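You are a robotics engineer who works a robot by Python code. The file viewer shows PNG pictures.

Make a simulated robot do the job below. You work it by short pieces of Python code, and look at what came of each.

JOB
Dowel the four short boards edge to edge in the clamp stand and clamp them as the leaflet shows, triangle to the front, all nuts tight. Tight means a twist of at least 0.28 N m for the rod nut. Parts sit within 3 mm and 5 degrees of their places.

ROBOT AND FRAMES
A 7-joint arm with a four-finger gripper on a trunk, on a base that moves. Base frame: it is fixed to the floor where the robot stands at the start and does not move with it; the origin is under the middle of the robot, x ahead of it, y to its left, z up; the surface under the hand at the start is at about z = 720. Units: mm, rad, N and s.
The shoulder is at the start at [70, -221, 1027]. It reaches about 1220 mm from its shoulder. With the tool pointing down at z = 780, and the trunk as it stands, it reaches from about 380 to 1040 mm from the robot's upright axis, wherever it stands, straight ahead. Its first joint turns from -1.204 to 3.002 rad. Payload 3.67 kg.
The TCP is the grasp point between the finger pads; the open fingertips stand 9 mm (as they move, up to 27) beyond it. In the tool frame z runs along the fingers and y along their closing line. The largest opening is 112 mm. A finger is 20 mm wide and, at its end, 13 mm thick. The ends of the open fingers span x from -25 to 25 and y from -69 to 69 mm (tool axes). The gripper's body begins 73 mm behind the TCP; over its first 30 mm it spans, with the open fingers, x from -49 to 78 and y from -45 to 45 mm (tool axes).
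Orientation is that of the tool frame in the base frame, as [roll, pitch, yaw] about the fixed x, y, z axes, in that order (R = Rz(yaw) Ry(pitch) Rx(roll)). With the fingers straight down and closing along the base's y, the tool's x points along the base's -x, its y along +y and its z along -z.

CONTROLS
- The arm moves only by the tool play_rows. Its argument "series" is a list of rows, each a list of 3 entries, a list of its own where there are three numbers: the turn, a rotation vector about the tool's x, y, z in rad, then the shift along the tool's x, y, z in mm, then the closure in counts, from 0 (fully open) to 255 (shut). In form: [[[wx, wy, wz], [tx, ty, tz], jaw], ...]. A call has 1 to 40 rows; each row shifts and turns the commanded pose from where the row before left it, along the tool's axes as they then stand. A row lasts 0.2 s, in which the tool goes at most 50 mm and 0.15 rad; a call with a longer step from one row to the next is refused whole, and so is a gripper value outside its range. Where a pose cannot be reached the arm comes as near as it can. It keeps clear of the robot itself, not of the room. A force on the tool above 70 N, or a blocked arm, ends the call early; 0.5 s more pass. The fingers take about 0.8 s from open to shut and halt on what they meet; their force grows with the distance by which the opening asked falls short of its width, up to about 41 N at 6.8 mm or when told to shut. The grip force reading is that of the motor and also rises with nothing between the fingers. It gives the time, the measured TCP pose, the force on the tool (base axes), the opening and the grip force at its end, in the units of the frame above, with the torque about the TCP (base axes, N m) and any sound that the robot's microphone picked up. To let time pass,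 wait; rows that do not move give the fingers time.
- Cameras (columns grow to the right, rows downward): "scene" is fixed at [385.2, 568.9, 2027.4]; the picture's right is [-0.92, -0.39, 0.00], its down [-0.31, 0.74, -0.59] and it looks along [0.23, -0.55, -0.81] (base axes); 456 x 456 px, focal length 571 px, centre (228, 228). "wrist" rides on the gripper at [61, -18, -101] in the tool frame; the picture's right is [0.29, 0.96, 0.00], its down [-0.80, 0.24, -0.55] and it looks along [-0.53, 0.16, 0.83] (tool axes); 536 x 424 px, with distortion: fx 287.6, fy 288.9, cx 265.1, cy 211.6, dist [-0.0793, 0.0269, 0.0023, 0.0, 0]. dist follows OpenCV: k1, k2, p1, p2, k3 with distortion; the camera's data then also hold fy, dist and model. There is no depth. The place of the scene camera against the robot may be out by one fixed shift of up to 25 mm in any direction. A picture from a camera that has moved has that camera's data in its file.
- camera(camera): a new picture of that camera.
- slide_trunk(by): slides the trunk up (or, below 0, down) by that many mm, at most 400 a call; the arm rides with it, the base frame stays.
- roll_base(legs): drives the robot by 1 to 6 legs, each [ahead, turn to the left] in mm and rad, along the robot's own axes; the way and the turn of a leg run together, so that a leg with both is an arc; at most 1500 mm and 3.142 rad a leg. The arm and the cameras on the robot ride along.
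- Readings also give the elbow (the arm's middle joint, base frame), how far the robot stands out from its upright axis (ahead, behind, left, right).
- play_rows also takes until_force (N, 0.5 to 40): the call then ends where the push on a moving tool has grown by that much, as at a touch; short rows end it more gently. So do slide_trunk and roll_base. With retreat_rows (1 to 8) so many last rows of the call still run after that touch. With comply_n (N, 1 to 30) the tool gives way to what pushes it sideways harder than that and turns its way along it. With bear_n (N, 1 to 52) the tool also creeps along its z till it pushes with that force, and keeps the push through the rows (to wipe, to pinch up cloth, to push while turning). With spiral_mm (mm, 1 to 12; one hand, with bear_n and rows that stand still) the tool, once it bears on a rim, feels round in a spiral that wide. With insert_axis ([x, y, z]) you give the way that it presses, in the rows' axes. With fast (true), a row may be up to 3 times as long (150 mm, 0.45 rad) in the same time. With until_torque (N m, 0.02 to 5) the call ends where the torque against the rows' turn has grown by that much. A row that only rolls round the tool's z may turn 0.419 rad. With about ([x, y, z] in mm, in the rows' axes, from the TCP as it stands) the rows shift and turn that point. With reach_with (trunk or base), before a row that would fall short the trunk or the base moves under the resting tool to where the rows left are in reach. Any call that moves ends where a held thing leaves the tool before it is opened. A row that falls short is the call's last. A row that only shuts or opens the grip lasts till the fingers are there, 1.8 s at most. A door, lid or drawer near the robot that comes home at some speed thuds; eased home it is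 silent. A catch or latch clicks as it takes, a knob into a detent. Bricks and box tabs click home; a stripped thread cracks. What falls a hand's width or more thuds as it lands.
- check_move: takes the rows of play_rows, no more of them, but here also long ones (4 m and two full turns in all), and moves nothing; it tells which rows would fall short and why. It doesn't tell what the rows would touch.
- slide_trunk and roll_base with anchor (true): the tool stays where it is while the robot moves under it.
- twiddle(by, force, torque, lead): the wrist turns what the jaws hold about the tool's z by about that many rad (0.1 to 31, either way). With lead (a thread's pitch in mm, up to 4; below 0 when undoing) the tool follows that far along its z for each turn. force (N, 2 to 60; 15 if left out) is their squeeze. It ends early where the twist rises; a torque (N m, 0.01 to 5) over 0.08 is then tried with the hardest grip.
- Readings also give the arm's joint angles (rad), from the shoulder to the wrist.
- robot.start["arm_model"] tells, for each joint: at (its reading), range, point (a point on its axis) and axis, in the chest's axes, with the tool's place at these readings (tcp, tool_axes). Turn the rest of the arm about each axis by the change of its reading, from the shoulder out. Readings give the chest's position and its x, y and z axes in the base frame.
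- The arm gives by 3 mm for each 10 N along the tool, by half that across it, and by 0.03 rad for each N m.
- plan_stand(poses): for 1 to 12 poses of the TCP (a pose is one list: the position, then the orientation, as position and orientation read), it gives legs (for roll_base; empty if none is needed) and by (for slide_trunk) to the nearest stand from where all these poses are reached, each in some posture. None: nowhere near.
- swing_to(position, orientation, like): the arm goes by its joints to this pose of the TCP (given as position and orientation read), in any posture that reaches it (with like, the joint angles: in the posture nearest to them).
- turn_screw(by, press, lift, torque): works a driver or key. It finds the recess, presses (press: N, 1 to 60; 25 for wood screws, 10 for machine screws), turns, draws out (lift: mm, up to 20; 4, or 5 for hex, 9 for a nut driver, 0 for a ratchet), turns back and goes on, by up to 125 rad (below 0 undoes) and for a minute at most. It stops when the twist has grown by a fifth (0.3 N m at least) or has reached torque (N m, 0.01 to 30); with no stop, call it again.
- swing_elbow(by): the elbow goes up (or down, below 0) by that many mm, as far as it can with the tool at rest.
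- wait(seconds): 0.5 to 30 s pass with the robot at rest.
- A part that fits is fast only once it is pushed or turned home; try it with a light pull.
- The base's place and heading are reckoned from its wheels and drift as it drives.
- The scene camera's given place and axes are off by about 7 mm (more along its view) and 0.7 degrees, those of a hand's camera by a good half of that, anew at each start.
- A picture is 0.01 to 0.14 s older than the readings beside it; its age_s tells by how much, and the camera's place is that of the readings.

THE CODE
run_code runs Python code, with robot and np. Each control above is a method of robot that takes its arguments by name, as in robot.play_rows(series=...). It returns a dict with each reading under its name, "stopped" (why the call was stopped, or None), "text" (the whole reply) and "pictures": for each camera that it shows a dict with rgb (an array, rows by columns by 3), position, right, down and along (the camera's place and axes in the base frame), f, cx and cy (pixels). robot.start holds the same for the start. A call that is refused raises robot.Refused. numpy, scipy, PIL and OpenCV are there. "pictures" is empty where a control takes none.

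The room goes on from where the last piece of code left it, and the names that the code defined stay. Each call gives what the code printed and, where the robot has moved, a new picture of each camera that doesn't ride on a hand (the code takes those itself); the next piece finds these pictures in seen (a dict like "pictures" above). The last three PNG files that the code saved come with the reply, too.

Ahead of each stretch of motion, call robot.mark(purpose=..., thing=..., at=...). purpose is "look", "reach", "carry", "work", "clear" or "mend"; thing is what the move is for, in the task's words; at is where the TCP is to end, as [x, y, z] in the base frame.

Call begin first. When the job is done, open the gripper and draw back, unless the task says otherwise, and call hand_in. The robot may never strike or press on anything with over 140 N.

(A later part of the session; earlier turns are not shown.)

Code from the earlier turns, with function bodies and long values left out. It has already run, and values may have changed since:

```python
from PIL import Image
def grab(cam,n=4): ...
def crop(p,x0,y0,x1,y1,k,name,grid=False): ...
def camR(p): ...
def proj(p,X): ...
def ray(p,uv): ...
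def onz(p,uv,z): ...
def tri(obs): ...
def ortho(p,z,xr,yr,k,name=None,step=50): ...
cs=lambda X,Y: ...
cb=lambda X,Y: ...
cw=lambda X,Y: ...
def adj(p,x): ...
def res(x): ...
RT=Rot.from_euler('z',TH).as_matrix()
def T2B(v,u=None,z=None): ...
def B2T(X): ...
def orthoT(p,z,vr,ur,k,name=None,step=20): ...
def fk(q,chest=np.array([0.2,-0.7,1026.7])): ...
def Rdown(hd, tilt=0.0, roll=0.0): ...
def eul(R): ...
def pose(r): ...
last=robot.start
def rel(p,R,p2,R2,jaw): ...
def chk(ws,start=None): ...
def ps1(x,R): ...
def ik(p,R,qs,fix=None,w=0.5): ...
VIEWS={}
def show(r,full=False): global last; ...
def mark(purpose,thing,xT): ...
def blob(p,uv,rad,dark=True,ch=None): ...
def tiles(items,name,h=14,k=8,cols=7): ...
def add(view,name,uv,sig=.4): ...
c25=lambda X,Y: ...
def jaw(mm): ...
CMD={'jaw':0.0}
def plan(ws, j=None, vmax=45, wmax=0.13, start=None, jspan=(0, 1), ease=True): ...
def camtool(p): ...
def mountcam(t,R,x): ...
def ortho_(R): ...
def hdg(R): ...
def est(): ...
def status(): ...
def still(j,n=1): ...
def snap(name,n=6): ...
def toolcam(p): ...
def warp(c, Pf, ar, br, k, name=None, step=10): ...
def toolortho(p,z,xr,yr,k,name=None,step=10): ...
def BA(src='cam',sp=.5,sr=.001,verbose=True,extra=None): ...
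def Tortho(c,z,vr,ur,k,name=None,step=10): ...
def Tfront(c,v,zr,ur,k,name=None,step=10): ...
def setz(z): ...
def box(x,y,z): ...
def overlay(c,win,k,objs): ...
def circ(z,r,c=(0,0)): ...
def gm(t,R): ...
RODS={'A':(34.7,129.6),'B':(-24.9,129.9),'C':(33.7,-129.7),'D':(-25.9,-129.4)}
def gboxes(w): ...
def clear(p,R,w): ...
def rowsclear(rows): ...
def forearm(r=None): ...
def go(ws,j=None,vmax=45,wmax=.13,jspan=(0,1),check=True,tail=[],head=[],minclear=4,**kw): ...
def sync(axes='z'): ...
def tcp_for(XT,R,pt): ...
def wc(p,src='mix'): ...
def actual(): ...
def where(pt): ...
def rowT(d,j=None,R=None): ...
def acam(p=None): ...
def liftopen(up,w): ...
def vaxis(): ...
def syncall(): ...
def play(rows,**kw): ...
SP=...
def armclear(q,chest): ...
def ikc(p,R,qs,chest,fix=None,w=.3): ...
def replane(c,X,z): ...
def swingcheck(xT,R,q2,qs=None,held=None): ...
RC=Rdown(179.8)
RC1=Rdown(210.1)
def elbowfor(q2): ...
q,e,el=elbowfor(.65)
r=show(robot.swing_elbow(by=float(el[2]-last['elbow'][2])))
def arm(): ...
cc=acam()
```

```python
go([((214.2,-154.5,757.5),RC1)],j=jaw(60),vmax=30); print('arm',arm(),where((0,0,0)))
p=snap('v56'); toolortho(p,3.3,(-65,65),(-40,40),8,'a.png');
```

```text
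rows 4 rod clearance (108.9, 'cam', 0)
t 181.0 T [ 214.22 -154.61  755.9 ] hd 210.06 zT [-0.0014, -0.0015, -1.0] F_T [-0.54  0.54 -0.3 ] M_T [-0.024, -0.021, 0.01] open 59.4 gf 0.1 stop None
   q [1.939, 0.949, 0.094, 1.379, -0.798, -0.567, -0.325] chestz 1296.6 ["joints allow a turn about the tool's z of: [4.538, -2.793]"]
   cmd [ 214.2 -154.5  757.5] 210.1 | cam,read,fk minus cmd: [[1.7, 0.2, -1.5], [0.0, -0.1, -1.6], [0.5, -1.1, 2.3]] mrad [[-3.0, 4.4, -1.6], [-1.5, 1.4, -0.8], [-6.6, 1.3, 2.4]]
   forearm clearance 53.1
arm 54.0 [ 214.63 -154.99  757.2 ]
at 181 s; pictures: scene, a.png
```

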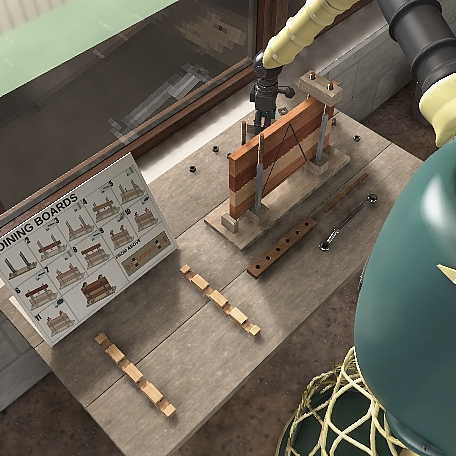

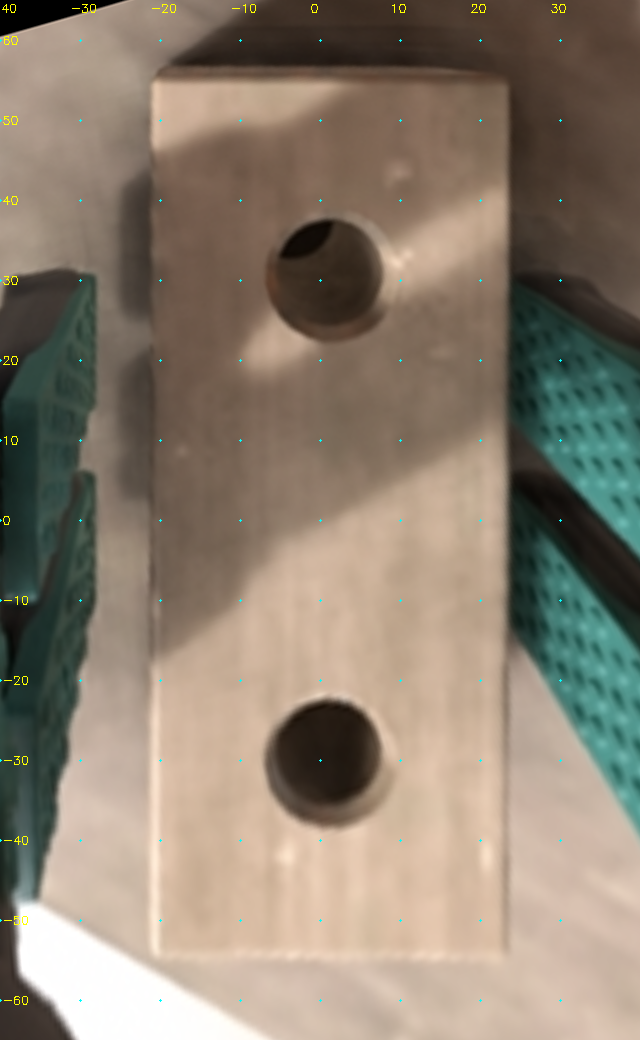

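```python
play([[[0,0,0],[0,1.3,0],jaw(50)]]+still(255))
mark('carry','far caul onto the left pair of rods',[5,129.7,1045])
c=B2T(CMD['p'])
go([(c+[0,0,50],RC1),((170,-90,1030),Rdown(200)),((110,0,1130),Rdown(187)),((55,55,1130),RC)],vmax=42); print('arm',arm())
p=snap('v57'); toolortho(p,3.3,(-65,65),(-40,40),8,'b.png'); cc=acam(); Tortho(cc,1057.8,(-45,55),(100,160),10,'a.png',5);
```

```text
t 182.9 T [ 214.53 -152.98  757.2 ] hd 210.11 zT [0.0006, 0.001, -1.0] F_T [ 0.04 -0.09  0.1 ] M_T [-0.007, -0.035, 0.02] open 45.1 gf 39.9 stop None
   q [1.941, 0.955, 0.098, 1.381, -0.794, -0.567, -0.332] chestz 1295.2 ["joints allow a turn about the tool's z of: [4.538, -2.793]"]
   cmd [ 213.55 -153.38  757.5 ] 210.1 | cam,read,fk minus cmd: [[1.3, 1.0, 0.4], [1.0, 0.4, -0.3], [0.9, 1.5, 1.3]] mrad [[2.3, 0.3, -1.4], [1.0, -0.6, 0.2], [2.4, 0.1, 2.1]]
rows 14 rod clearance (56.4, 'cam', 6)
t 186.2 T [  54.8    54.17 1129.2 ] hd 179.79 zT [0.005, 0.0006, -1.0] F_T [ 0.99 -0.57 -1.2 ] M_T [0.03, -0.02, 0.0] open 44.6 gf 40.8 stop None
   q [2.808, 0.459, -0.272, 2.115, -0.567, -0.632, 0.429] chestz 1293.3 ["joints allow a turn about the tool's z of: [3.84, -4.014]"]
   cmd [  55.   55. 1130.] 179.8 | cam,read,fk minus cmd: [[0.8, 0.1, -2.1], [-0.2, -0.8, -0.8], [0.2, -0.2, -0.9]] mrad [[0.2, -6.1, 0.1], [0.6, -5.0, -0.1], [-2.7, -5.3, 3.6]]
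   forearm clearance 254.9
arm 252.5
at 186 s; pictures: scene, b.png, a.png
```

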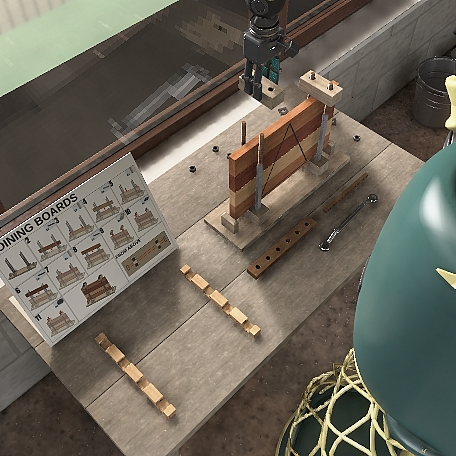

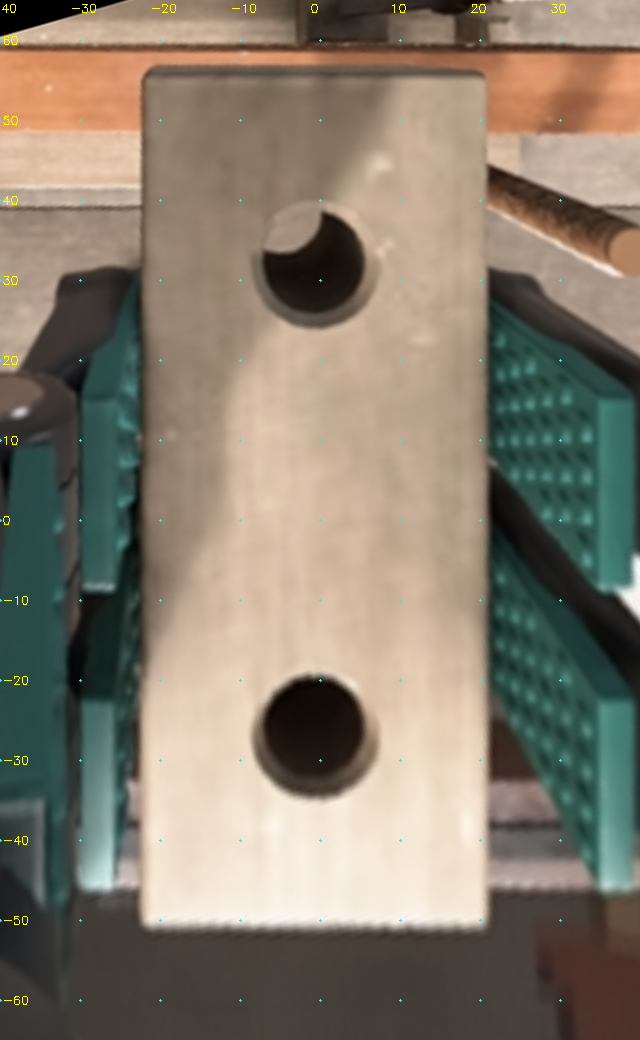

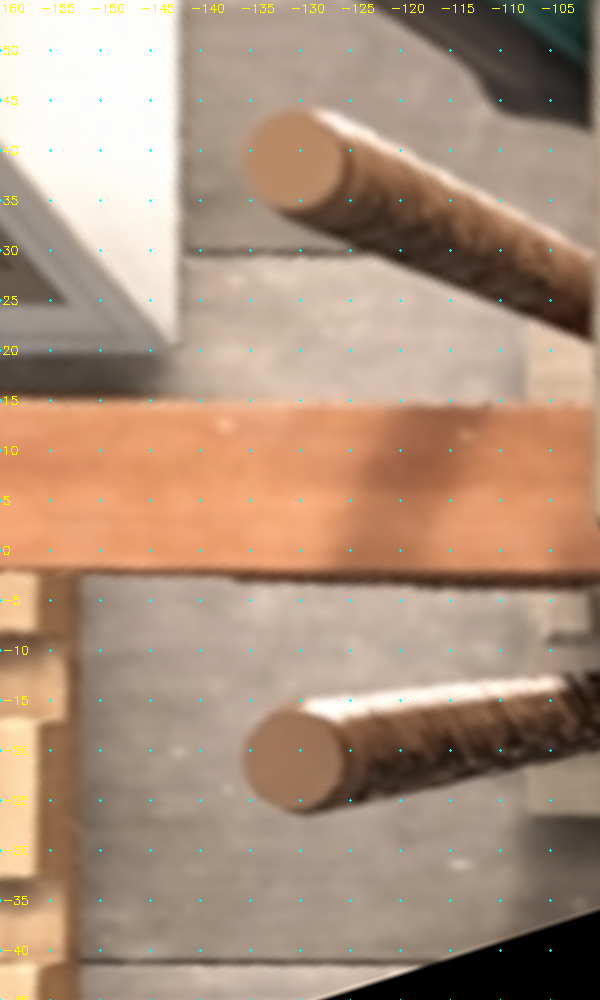

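```python
RODS.update(A=(38.9,130.8),B=(-21.2,130.6),C=(38.3,-129.4),D=(-21.7,-129.4))
RP=np.array([T2B(v,u,z) for v,u in RODS.values() for z in np.arange(776,1059,4.7)]); SP=SP+RT@np.array([3.5,.8,0])
CB=np.array([1.1,-.1,41]); RCb=Rdown(180.1)
go([(tcp_for((10,127,1084),RCb,CB),RCb),(tcp_for((8.85,130.7,1076),RCb,CB),RCb),(tcp_for((8.85,130.7,1067),RCb,CB),RCb)],vmax=30,minclear=-99)
print('holes',where((31.1,-.1,41)),where((-28.9,-.1,41)))
cc=acam(); Tortho(cc,1006.7,(-30,40),(-20,230),6,'a.png',10);
```

```text
rows 5 rod clearance (17.3, 'tip', 4)
t 188.3 T [   9.63  130.73 1105.6 ] hd 180.42 zT [0.002, -0.0006, -1.0] F_T [-0.72 -0.08 -1.2 ] M_T [0.004, -0.009, 0.0] open 44.6 gf 40.7 stop None
   q [2.752, 0.36, -0.169, 2.224, -0.543, -0.52, 0.557] chestz 1294.8 ["joints allow a turn about the tool's z of: [3.316, -4.189]"]
   cmd [   9.95  130.8  1108.  ] 180.1 | cam,read,fk minus cmd: [[1.6, 2.6, -2.0], [-0.3, -0.1, -2.4], [-0.0, 1.6, -0.5]] mrad [[1.6, -3.0, 2.8], [-0.6, -2.0, 5.6], [0.4, -1.6, 5.1]]
   forearm clearance 222.7
holes [ -20.96  131.61 1065.34] [  39.03  131.98 1065.47]
at 188 s; pictures: scene, a.png
```

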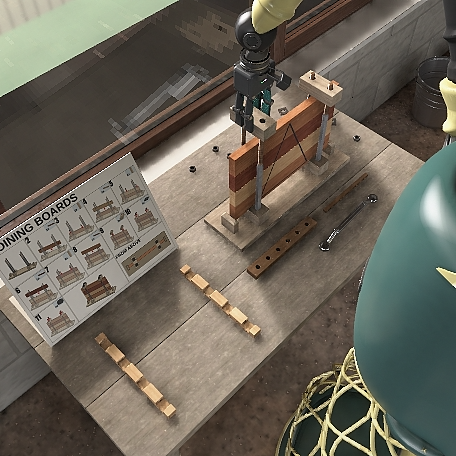

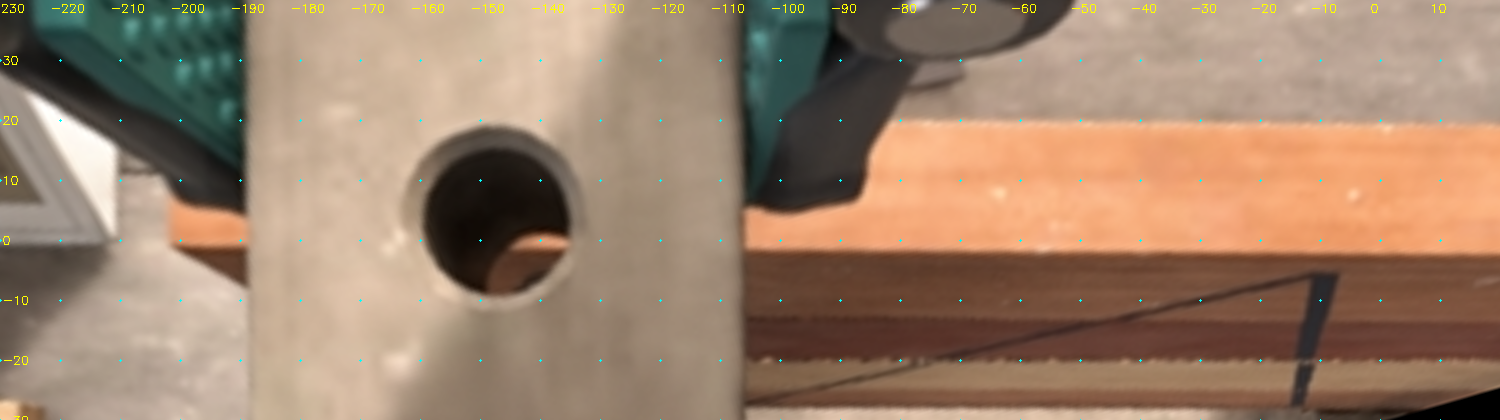

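```python
mark('work','far caul down over the rods',[9.8,130.8,1047.5])
r=play([rowT((0,-.9,-4))]+[rowT((0,0,-5))]*2+[rowT((0,0,-10))]*4+[rowT((0,0,-5))]*3,until_force=10)
print('holes',where((31.1,0,41)),where((-28.9,0,41)))
p=snap('v58'); toolortho(p,6,(-65,65),(-40,40),8,'b.png');
```

```text
t 191.5 T [  10.64  129.84 1048.9 ] hd 180.42 zT [0.002, -0.0006, -1.0] F_T [-0.04  0.63 -0.3 ] M_T [-0.015, -0.017, -0.02] open 44.6 gf 40.0 stop stopped in row 10: the force on the tool changed by as much as was asked; the commanded pose now lies on the row's line, as far along as the tool got
   q [2.63, 0.344, -0.182, 2.225, -0.555, -0.391, 0.567] chestz 1294.7 ["joints allow a turn about the tool's z of: [3.84, -4.189]", "stopped in row 10: the force on the tool changed by as much as was asked; the commanded pose now lies on the row's line, as far along as the tool got"]
   cmd [   9.95  129.9  1039.  ] 180.1 | cam,read,fk minus cmd: [[0.2, 0.5, 9.7], [0.7, -0.1, 9.9], [0.4, 0.9, 10.2]] mrad [[0.9, -1.3, -0.1], [-0.6, -2.0, 5.6], [-0.5, -2.3, 2.3]]
holes [ -20.87  130.01 1008.  ] [  39.13  130.27 1008.11]
at 192 s; pictures: scene, b.png
```

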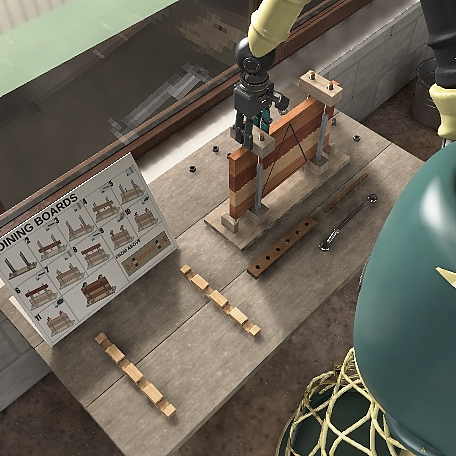

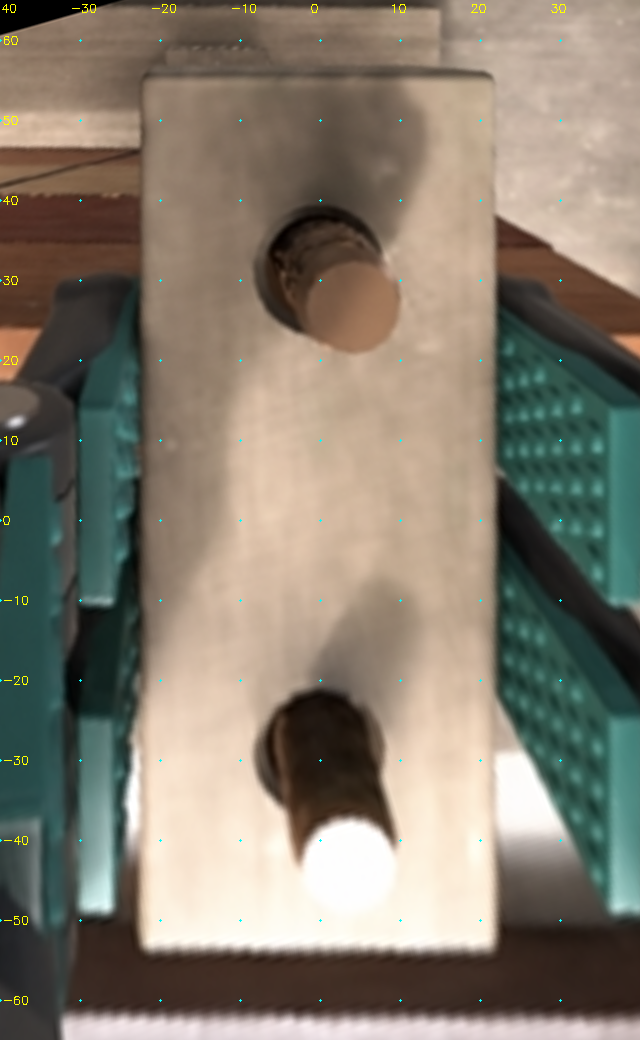

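```python
c54=wc(VIEWS['v54'])
WS={n:replane(c54,x,722.3) for n,x in{'w1':(146.5,17.2,754.3),'w2':(221.5,-252,754.3),'w3':(150.5,-233,754.3)}.items()}; WS['w4']=np.array([81,-335,722.3])
NS={n:replane(c54,x,730) for n,x in{'n2':(255.5,12.3,754.3),'n3':(205,3,754.3)}.items()}; NS['n1']=np.array([254,125,730]); NS['n4']=np.array([-26,-328,730]); print(WS,NS)
sync(); mark('clear','far caul',[10,130,1100])
c=liftopen(.5,58)
RW=Rdown(189.5); w=WS['w1']; mark('reach','washer',[w[0],w[1],746])
go([((c[0],c[1],1100),RCb),((110,70,1090),Rdown(184)),((w[0]+8,w[1]+4,930),RW),((w[0],w[1],800),RW)],j=jaw(46),vmax=42,minclear=-99,jspan=(.3,1)); print('arm',arm(),where((0,0,0)))
cc=acam(); Tortho(cc,722.3,(w[0]-30,w[0]+30),(w[1]-30,w[1]+30),14,'a.png',5); crop(cc,0,0,536,424,2,'w.png',20)
```

```text
{'w1': array([148.41,  24.01, 722.3 ]), 'w2': array([ 228.65, -263.98,  722.3 ]), 'w3': array([ 152.69, -243.65,  722.3 ]), 'w4': array([  81. , -335. ,  722.3])} {'n2': array([262.73,  17.21, 730.  ]), 'n3': array([209.55,   7.42, 730.  ]), 'n1': array([254, 125, 730]), 'n4': array([ -26, -328,  730])}
   synced [   9.95  129.9  1049.04]
t 192.2 T [  10.4  129.1 1049. ] hd 180.19 zT [0.002, 0.0016, -1.0] F_T [-0.49  0.67 -0.2 ] M_T [0.007, 0.035, 0.02] open 58.0 gf 0.0 stop None
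   q [2.632, 0.346, -0.182, 2.224, -0.555, -0.394, 0.565] chestz 1294.8 ["joints allow a turn about the tool's z of: [3.84, -4.189]"]
   cmd [   9.95  129.9  1049.54] 180.1 | cam,read,fk minus cmd: [[1.6, 0.3, -2.3], [0.4, -0.8, -0.5], [0.9, 0.3, 0.7]] mrad [[0.7, -1.0, 0.5], [1.6, -2.0, 1.6], [0.3, -2.0, 3.1]]
   synced [  10.43  129.56 1048.9 ]
rows 13 rod clearance (-5.2, 'tip', 1)
t 196.2 T [148.22  22.89 799.9 ] hd 189.53 zT [0.0009, 0.0008, -1.0] F_T [-0.3  0.2 -0.1] M_T [0.052, -0.022, -0.02] open 45.2 gf 0.1 stop None
   q [2.077, 0.606, -0.091, 1.733, -0.672, -0.323, 0.279] chestz 1294.7 ["joints allow a turn about the tool's z of: [4.189, -3.665]"]
   cmd [148.41  24.01 800.  ] 189.5 | cam,read,fk minus cmd: [[-0.9, -1.2, 0.7], [-0.2, -1.1, -0.1], [-1.1, -0.0, 1.7]] mrad [[-2.7, 0.7, -1.2], [0.7, -0.9, 0.6], [-2.4, 0.2, 2.1]]
   forearm clearance 95.3
arm 71.8 [147.5   23.03 800.79]
at 196 s; pictures: scene, a.png, w.png
```

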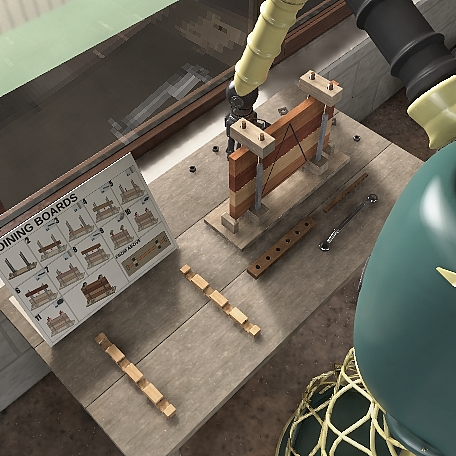

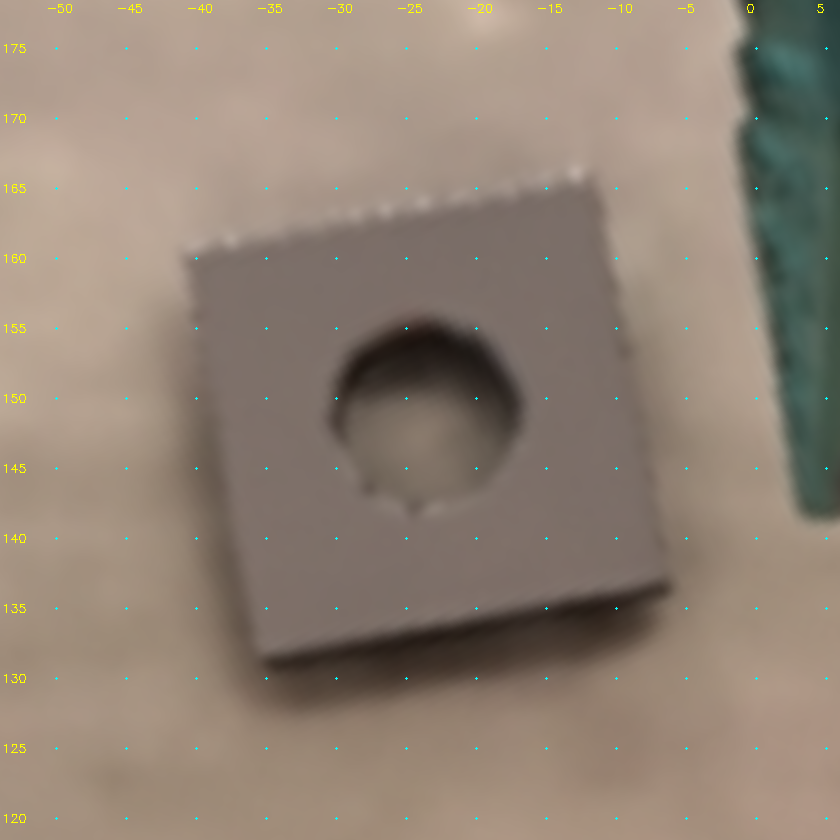

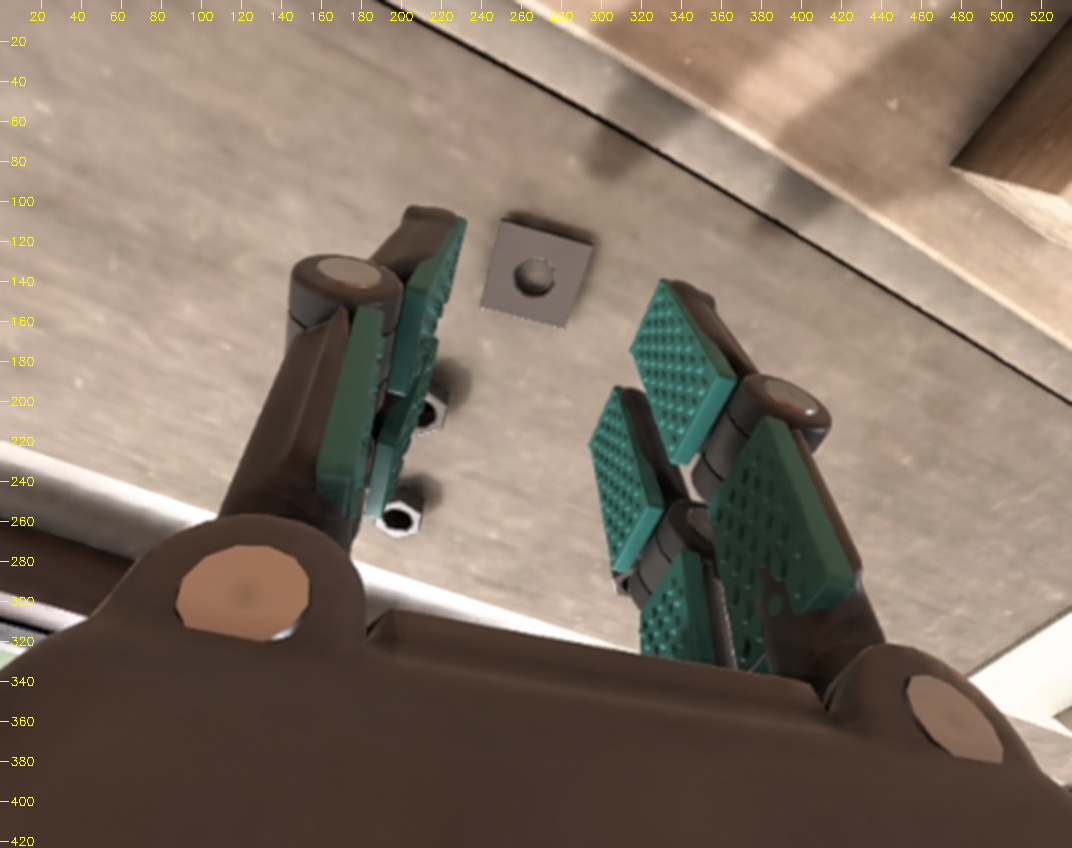

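```python
def offs(): return B2T(CMD['p'])-where((0,0,0))
w=np.array([148.7,23.4]); RW=Rdown(190.3); o=offs()*.6
go([((w[0]+o[0],w[1]+o[1],753),RW)],j=jaw(38),vmax=25)
r=play([rowT((0,0,-2))]*6,until_force=4); sync(); print('arm',arm(),where((0,0,0)))
p=snap('v59'); toolortho(p,23.7,(-35,35),(-30,30),12,'a.png',5);
```

```text
rows 3 rod clearance (82.8, 'ball', 0)
t 197.3 T [149.24  23.3  754.7 ] hd 190.05 zT [-0.0033, -0.0042, -1.0] F_T [ 0.07  0.35 -1.  ] M_T [0.015, 0.017, 0.01] open 37.6 gf 0.0 stop None
   q [1.976, 0.616, -0.044, 1.674, -0.695, -0.302, 0.29] chestz 1293.8 ["joints allow a turn about the tool's z of: [4.189, -3.665]"]
   cmd [149.24  23.99 753.  ] 190.3 | cam,read,fk minus cmd: [[0.0, 0.3, 1.5], [-0.0, -0.7, 1.7], [0.2, -0.2, 2.1]] mrad [[-0.7, 3.0, -6.3], [-4.2, 3.3, -4.4], [-2.8, 4.8, -4.2]]
   forearm clearance 89.4
t 199.0 T [149.72  24.25 747.3 ] hd 190.05 zT [-0.0037, -0.0023, -1.0] F_T [-0.2 -0.3  0.3] M_T [0.052, -0.022, -0.02] open 37.6 gf 0.1 stop stopped in row 6: the force on the tool changed by as much as was asked; the commanded pose now lies on the row's line, as far along as the tool got
   q [1.96, 0.613, -0.038, 1.665, -0.691, -0.293, 0.288] chestz 1293.8 ["joints allow a turn about the tool's z of: [4.189, -3.665]", "stopped in row 6: the force on the tool changed by as much as was asked; the commanded pose now lies on the row's line, as far along as the tool got"]
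   cmd [149.24  23.99 741.  ] 190.3 | cam,read,fk minus cmd: [[0.9, 1.1, 5.7], [0.5, 0.3, 6.3], [1.1, 1.3, 7.2]] mrad [[0.2, 3.0, -5.6], [-2.3, 3.7, -4.4], [-1.1, 1.5, -3.1]]
   synced [149.24  23.99 747.47]
arm 68.2 [149.8   24.67 747.51]
at 199 s; pictures: scene, a.png
```

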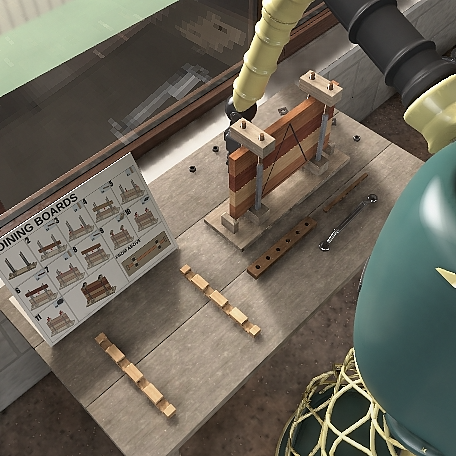

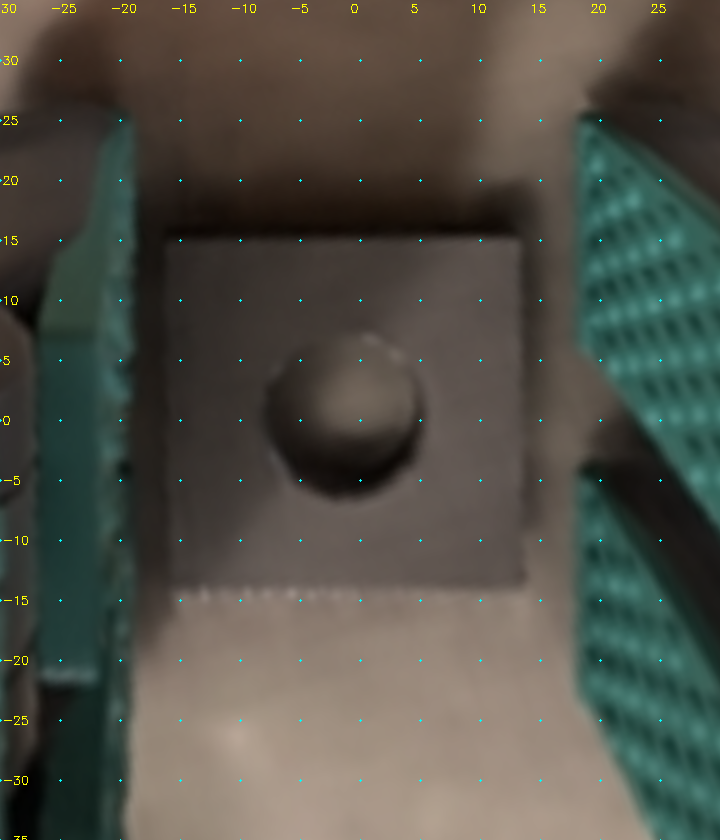

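```python
play([[[0,0,0],[0,-.6,1.2],jaw(33)]]+still(255))
p=snap('v60'); a=toolortho(p,24,(-30,30),(-25,25),12,None,5)
mark('carry','washer onto the back left rod',[38.9,130.8,1070])
play([rowT((0,0,8)),rowT((0,0,20)),rowT((0,0,12))])
p=snap('v61'); b=toolortho(p,24,(-30,30),(-25,25),12,None,5); Image.fromarray(np.hstack([a,b])).save('a.png')
```

```text
t 199.9 T [149.26  23.53 746.6 ] hd 190.34 zT [0.0023, -0.0012, -1.0] F_T [ 1.75 -0.59  4.  ] M_T [-0.033, -0.024, 0.0] open 29.8 gf 40.0 stop None
   q [1.96, 0.614, -0.038, 1.667, -0.695, -0.29, 0.283] chestz 1293.8 ["joints allow a turn about the tool's z of: [4.189, -3.665]"]
   cmd [149.35  23.4  746.27] 190.3 | cam,read,fk minus cmd: [[0.2, 1.1, 1.1], [-0.1, 0.1, 0.3], [0.1, 1.9, 1.5]] mrad [[-0.6, -0.9, 2.4], [-1.2, -2.3, 0.6], [-0.0, 0.4, 5.2]]
t 200.9 T [148.97  25.03 787.5 ] hd 190.34 zT [0.0023, -0.0012, -1.0] F_T [ 0.67  0.49 -0.9 ] M_T [0.0, 0.0, 0.01] open 29.8 gf 39.8 stop None
   q [2.047, 0.613, -0.073, 1.716, -0.688, -0.318, 0.278] chestz 1293.7 ["joints allow a turn about the tool's z of: [4.189, -3.665]"]
   cmd [149.35  23.4  786.27] 190.3 | cam,read,fk minus cmd: [[0.1, 0.7, -0.1], [-0.4, 1.6, 1.2], [-0.4, 0.7, 0.7]] mrad [[0.5, 1.2, 1.1], [-1.2, -2.3, 0.6], [-0.3, 1.6, 1.8]]
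at 201 s; pictures: scene, a.png
```

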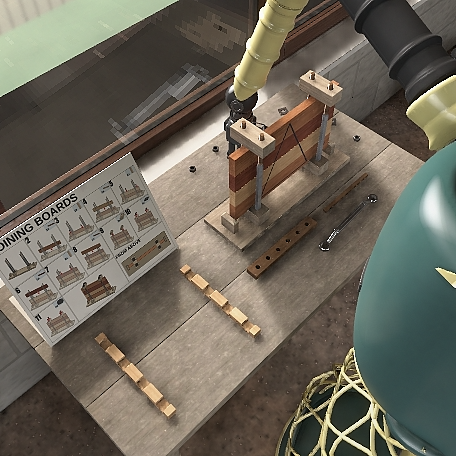

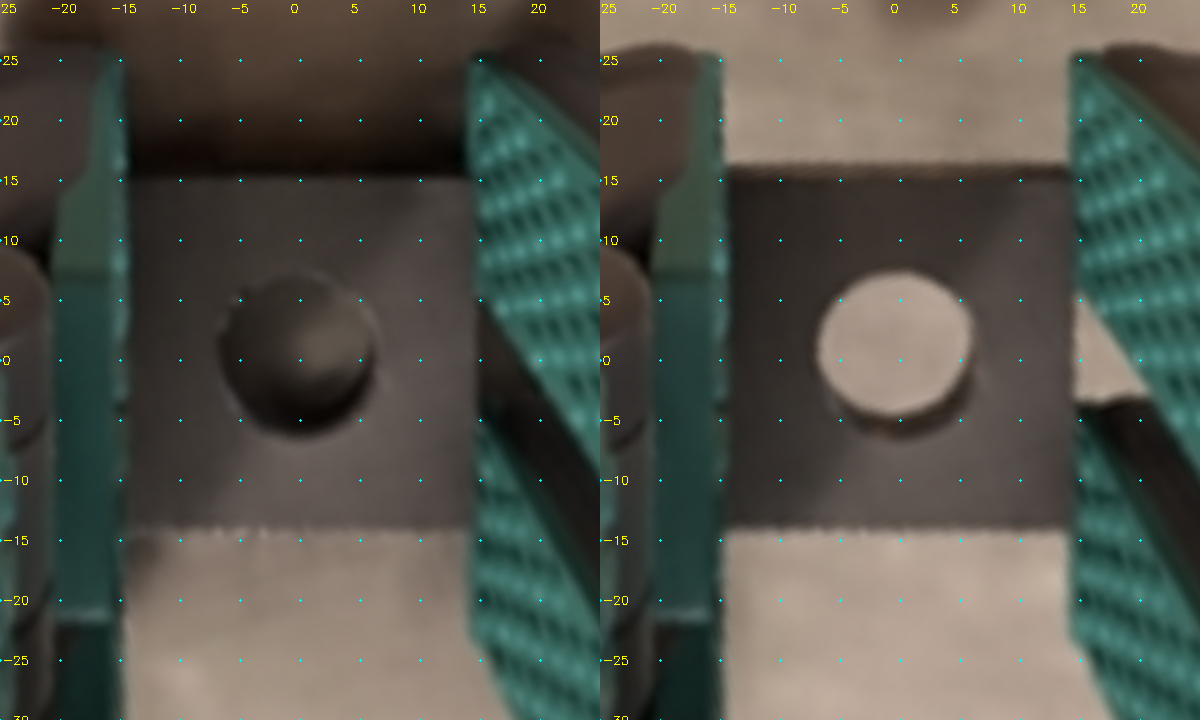

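```python
WB=np.array([.4,-.1,28]); RW0=Rdown(180.0)
def rodT(n,z): return np.array([RODS[n][0],RODS[n][1],z])
go([((150,28,1010),Rdown(186)),((110,75,1100),RW0),(tcp_for(rodT('A',1076)+[3,-3,0],RW0,WB),RW0),(tcp_for(rodT('A',1066),RW0,WB),RW0)],vmax=44,minclear=3)
print(where(WB)); m,R=actual(); print('rod in tool',R.T@(T2B(rodT('A',1057.8))-m))
p=snap('v62'); a=toolortho(p,36,(-25,25),(-25,25),14,'a.png',5); cc=acam(); Tortho(cc,1057.8,(-45,60),(105,160),8,'b.png',5);
```

```text
rows 11 rod clearance (3.0, 'tip', 10)
t 204.1 T [  38.65  133.39 1092.  ] hd 180.14 zT [-0.0, 0.0046, -1.0] F_T [ 0.58 -0.09 -1.1 ] M_T [0.004, -0.009, 0.01] open 29.8 gf 40.5 stop None
   q [2.691, 0.363, -0.162, 2.159, -0.511, -0.522, 0.522] chestz 1293.6 ["joints allow a turn about the tool's z of: [3.491, -4.189]"]
   cmd [  39.3  130.9 1094. ] 180.0 | cam,read,fk minus cmd: [[0.5, 0.9, -2.7], [-0.7, 2.5, -2.0], [-0.3, 1.5, -2.2]] mrad [[3.0, -0.6, -0.1], [4.6, 0.0, 2.4], [0.9, 2.0, 2.6]]
   forearm clearance 207.5
[  38.46  132.44 1063.85]
rod in tool [-0.04 -1.75 34.05]
at 204 s; pictures: scene, a.png, b.png
```

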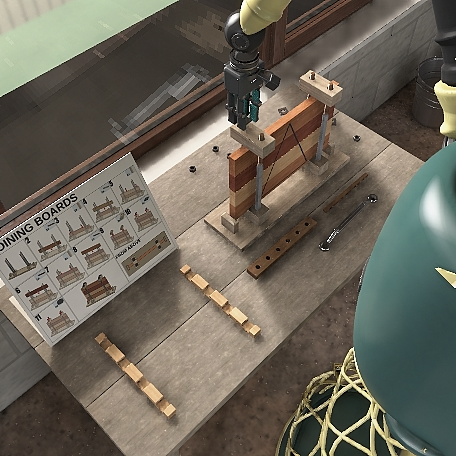

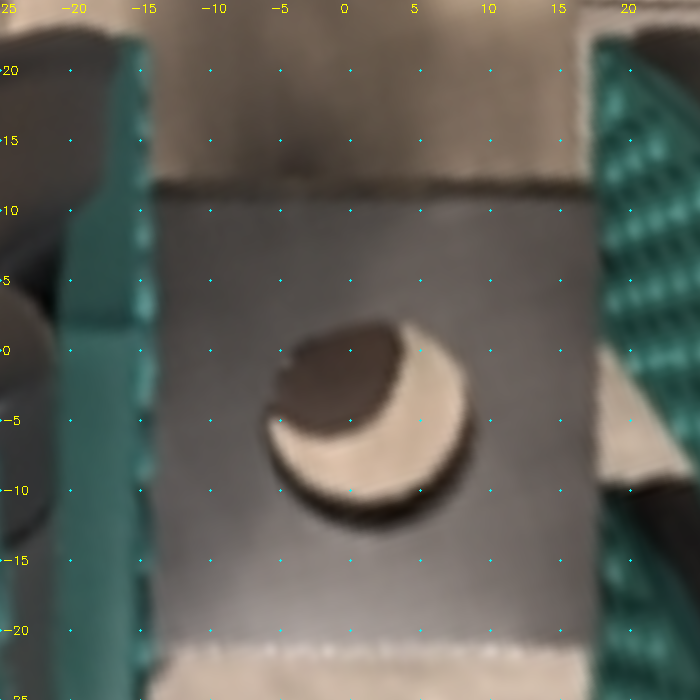

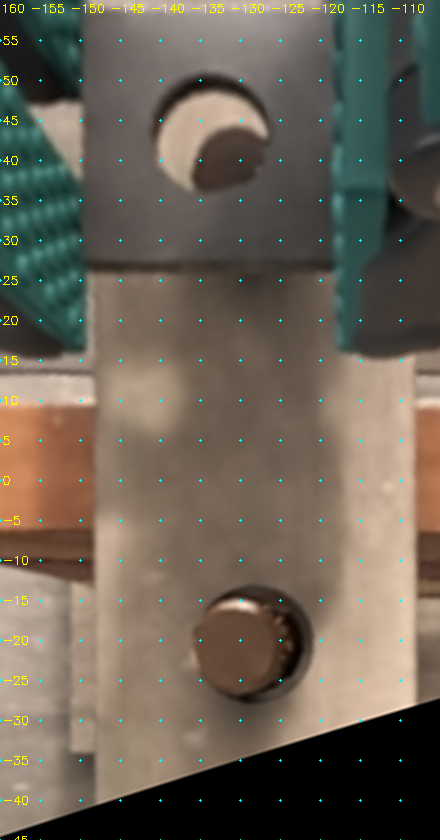

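```python
mark('work','washer down the back left rod',[39.4,130.8,1070.5])
play([rowT((.5,-1.7,-2.5))]); t=where(WB); print(t)
r=play([rowT((39-t[0],130.8-t[1],-2))]+[rowT((0,0,-2.5))]*8,until_force=4); print(where(WB))
p=snap('v63'); a=toolortho(p,24.3,(-25,25),(-25,25),14,'a.png',5)
```

```text
t 204.9 T [  39.92  130.78 1088.9 ] hd 180.14 zT [-0.0, 0.0036, -1.0] F_T [-0.19 -0.07  0.  ] M_T [-0.017, -0.039, 0.0] open 29.8 gf 40.0 stop None
   q [2.686, 0.365, -0.164, 2.155, -0.513, -0.517, 0.52] chestz 1293.6 ["joints allow a turn about the tool's z of: [3.491, -4.189]"]
   cmd [  39.8  129.2 1091.5] 180.0 | cam,read,fk minus cmd: [[0.7, 2.5, -3.0], [0.1, 1.6, -2.6], [1.4, 2.3, -1.8]] mrad [[2.6, -1.3, 0.1], [3.6, 0.0, 2.4], [1.6, -1.1, 2.8]]
[  39.86  131.11 1061.14]
t 206.1 T [  38.66  128.54 1084.9 ] hd 180.14 zT [-0.0, 0.0036, -1.0] F_T [0.19 0.07 0.8 ] M_T [0.021, -0.024, -0.01] open 29.8 gf 40.6 stop stopped in row 4: the force on the tool changed by as much as was asked; the commanded pose now lies on the row's line, as far along as the tool got
   q [2.683, 0.37, -0.164, 2.159, -0.525, -0.511, 0.529] chestz 1293.6 ["joints allow a turn about the tool's z of: [3.665, -4.189]", "stopped in row 4: the force on the tool changed by as much as was asked; the commanded pose now lies on the row's line, as far along as the tool got"]
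   cmd [  38.94  128.89 1069.5 ] 180.0 | cam,read,fk minus cmd: [[-0.2, 1.3, 15.6], [-0.3, -0.3, 15.4], [0.7, 1.6, 16.9]] mrad [[0.9, 1.4, 0.1], [3.6, 0.0, 2.4], [2.3, -0.9, 3.0]]
[  38.34  129.43 1057.55]
at 206 s; pictures: scene, a.png
```

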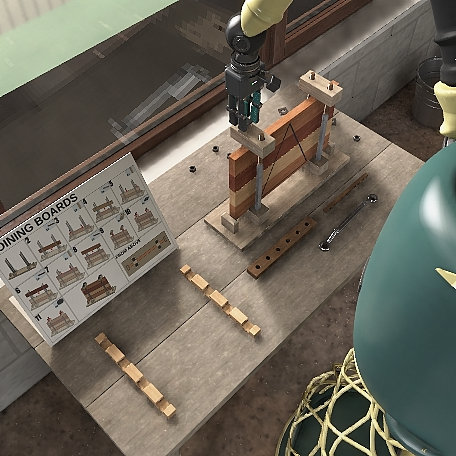

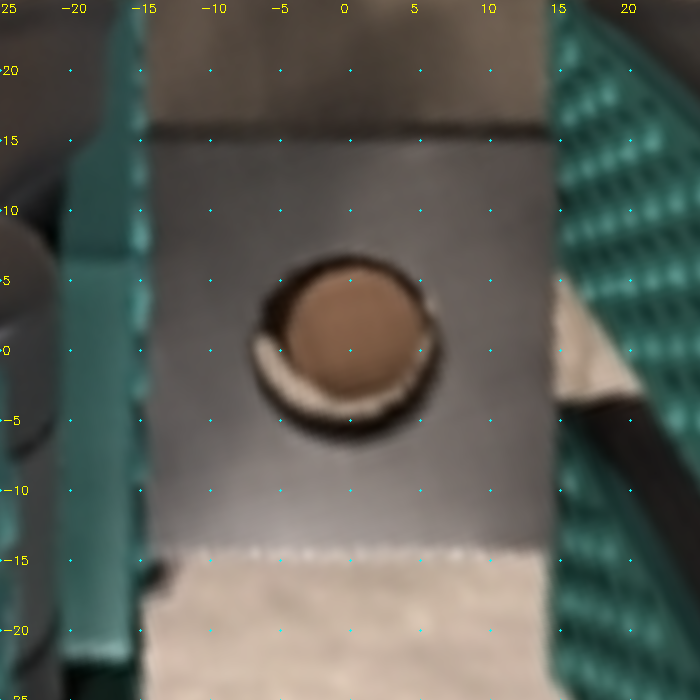

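```python
sync()
r=play([[[0,0,0],[-.4,1.1,0],255]]+[rowT((0,0,-2.5))]*8,until_force=6); print(where(WB))
p=snap('v64'); a=toolortho(p,24.3,(-25,25),(-25,25),14,'a.png',5)
```

```text
synced [  38.94  128.89 1085.48]
t 208.5 T [  39.86  131.72 1071.  ] hd 180.14 zT [-0.002, 0.0036, -1.0] F_T [-0.15  1.45  1.8 ] M_T [0.004, 0.045, 0.0] open 29.8 gf 40.1 stop stopped in row 9: the force on the tool changed by as much as was asked; the commanded pose now lies on the row's line, as far along as the tool got
   q [2.651, 0.367, -0.164, 2.155, -0.525, -0.483, 0.531] chestz 1293.6 ["joints allow a turn about the tool's z of: [3.665, -4.189]", "stopped in row 9: the force on the tool changed by as much as was asked; the commanded pose now lies on the row's line, as far along as the tool got"]
   cmd [  39.34  129.99 1065.48] 180.0 | cam,read,fk minus cmd: [[0.2, 0.7, 5.9], [0.5, 1.7, 5.5], [2.1, 1.1, 6.0]] mrad [[1.4, 1.1, -2.5], [3.6, 2.0, 2.4], [2.3, -0.2, 1.3]]
[  39.58  131.05 1043.38]
at 208 s; pictures: scene, a.png
```

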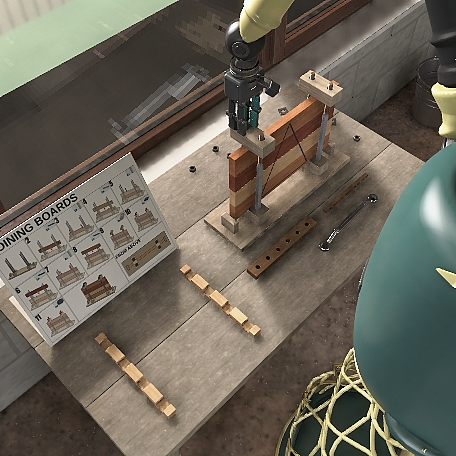

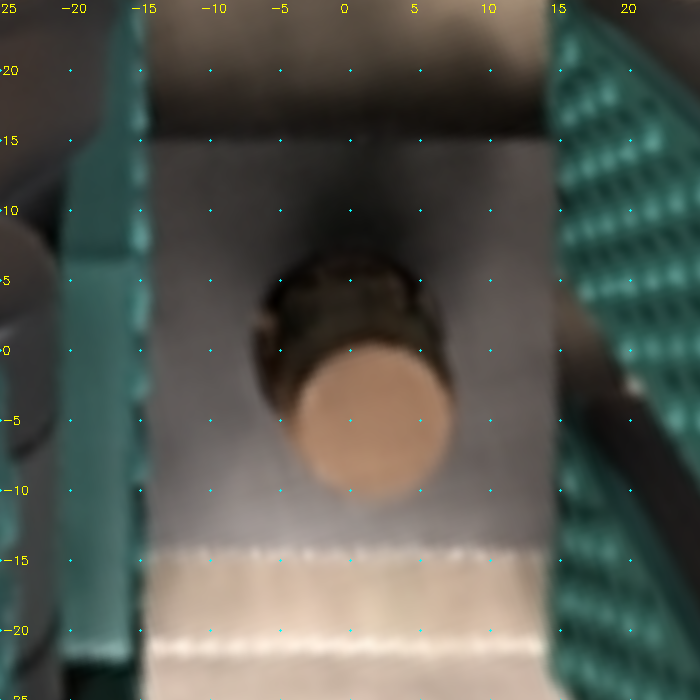

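```python
sync(); mark('clear','washer',[39.5,131,1100])
c=liftopen(1,42)
RW=Rdown(179); w=WS['w3']; mark('reach','washer',[w[0],w[1],747])
go([((c[0],c[1],1102),RW0),((120,-20,1105),RW),((w[0]+8,w[1],1010),RW),((w[0],w[1],800),RW)],j=jaw(46),vmax=45,minclear=-99); print('arm',arm(),where((0,0,0)))
cc=acam(); Tortho(cc,724,(w[0]-30,w[0]+30),(w[1]-30,w[1]+30),14,'a.png',5); crop(cc,0,0,536,424,2,'w.png',20)
```

```text
synced [  39.34  129.99 1071.36]
t 209.7 T [  39.21  130.92 1073.1 ] hd 180.14 zT [-0.0, 0.0036, -1.0] F_T [ 0.5  -0.44 -1.  ] M_T [-0.019, -0.007, 0.0] open 42.4 gf 0.1 stop None
   q [2.655, 0.365, -0.164, 2.157, -0.524, -0.485, 0.531] chestz 1293.7 ["joints allow a turn about the tool's z of: [3.665, -4.189]"]
   cmd [  39.34  129.99 1072.36] 180.0 | cam,read,fk minus cmd: [[-0.3, 1.2, 0.3], [-0.1, 0.9, 0.7], [1.4, 1.4, 1.1]] mrad [[3.6, -0.7, -0.7], [3.6, 0.0, 2.4], [1.4, -0.7, 1.8]]
   synced [  39.08  130.97 1073.17]
rows 16 rod clearance (-6.0, 'tip', 0)
t 214.5 T [ 153.18 -241.93  801.  ] hd 178.99 zT [0.002, -0.0026, -1.0] F_T [ 0.26 -0.11 -0.7 ] M_T [0.002, 0.022, 0.01] open 46.0 gf 0.0 stop None
   q [2.225, 1.005, -0.225, 1.515, -0.728, -0.515, 0.072] chestz 1292.2 ["joints allow a turn about the tool's z of: [4.189, -3.316]"]
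   cmd [ 152.69 -243.65  800.  ] 179.0 | cam,read,fk minus cmd: [[1.3, 2.5, 2.5], [0.5, 1.7, 1.0], [2.7, 1.1, 5.1]] mrad [[-3.7, -2.6, 0.6], [-2.6, -2.0, -0.2], [-8.1, -4.0, 0.9]]
   forearm clearance 81.4
arm 70.7 [ 153.84 -242.05  802.79]
at 215 s; pictures: scene, a.png, w.png
```

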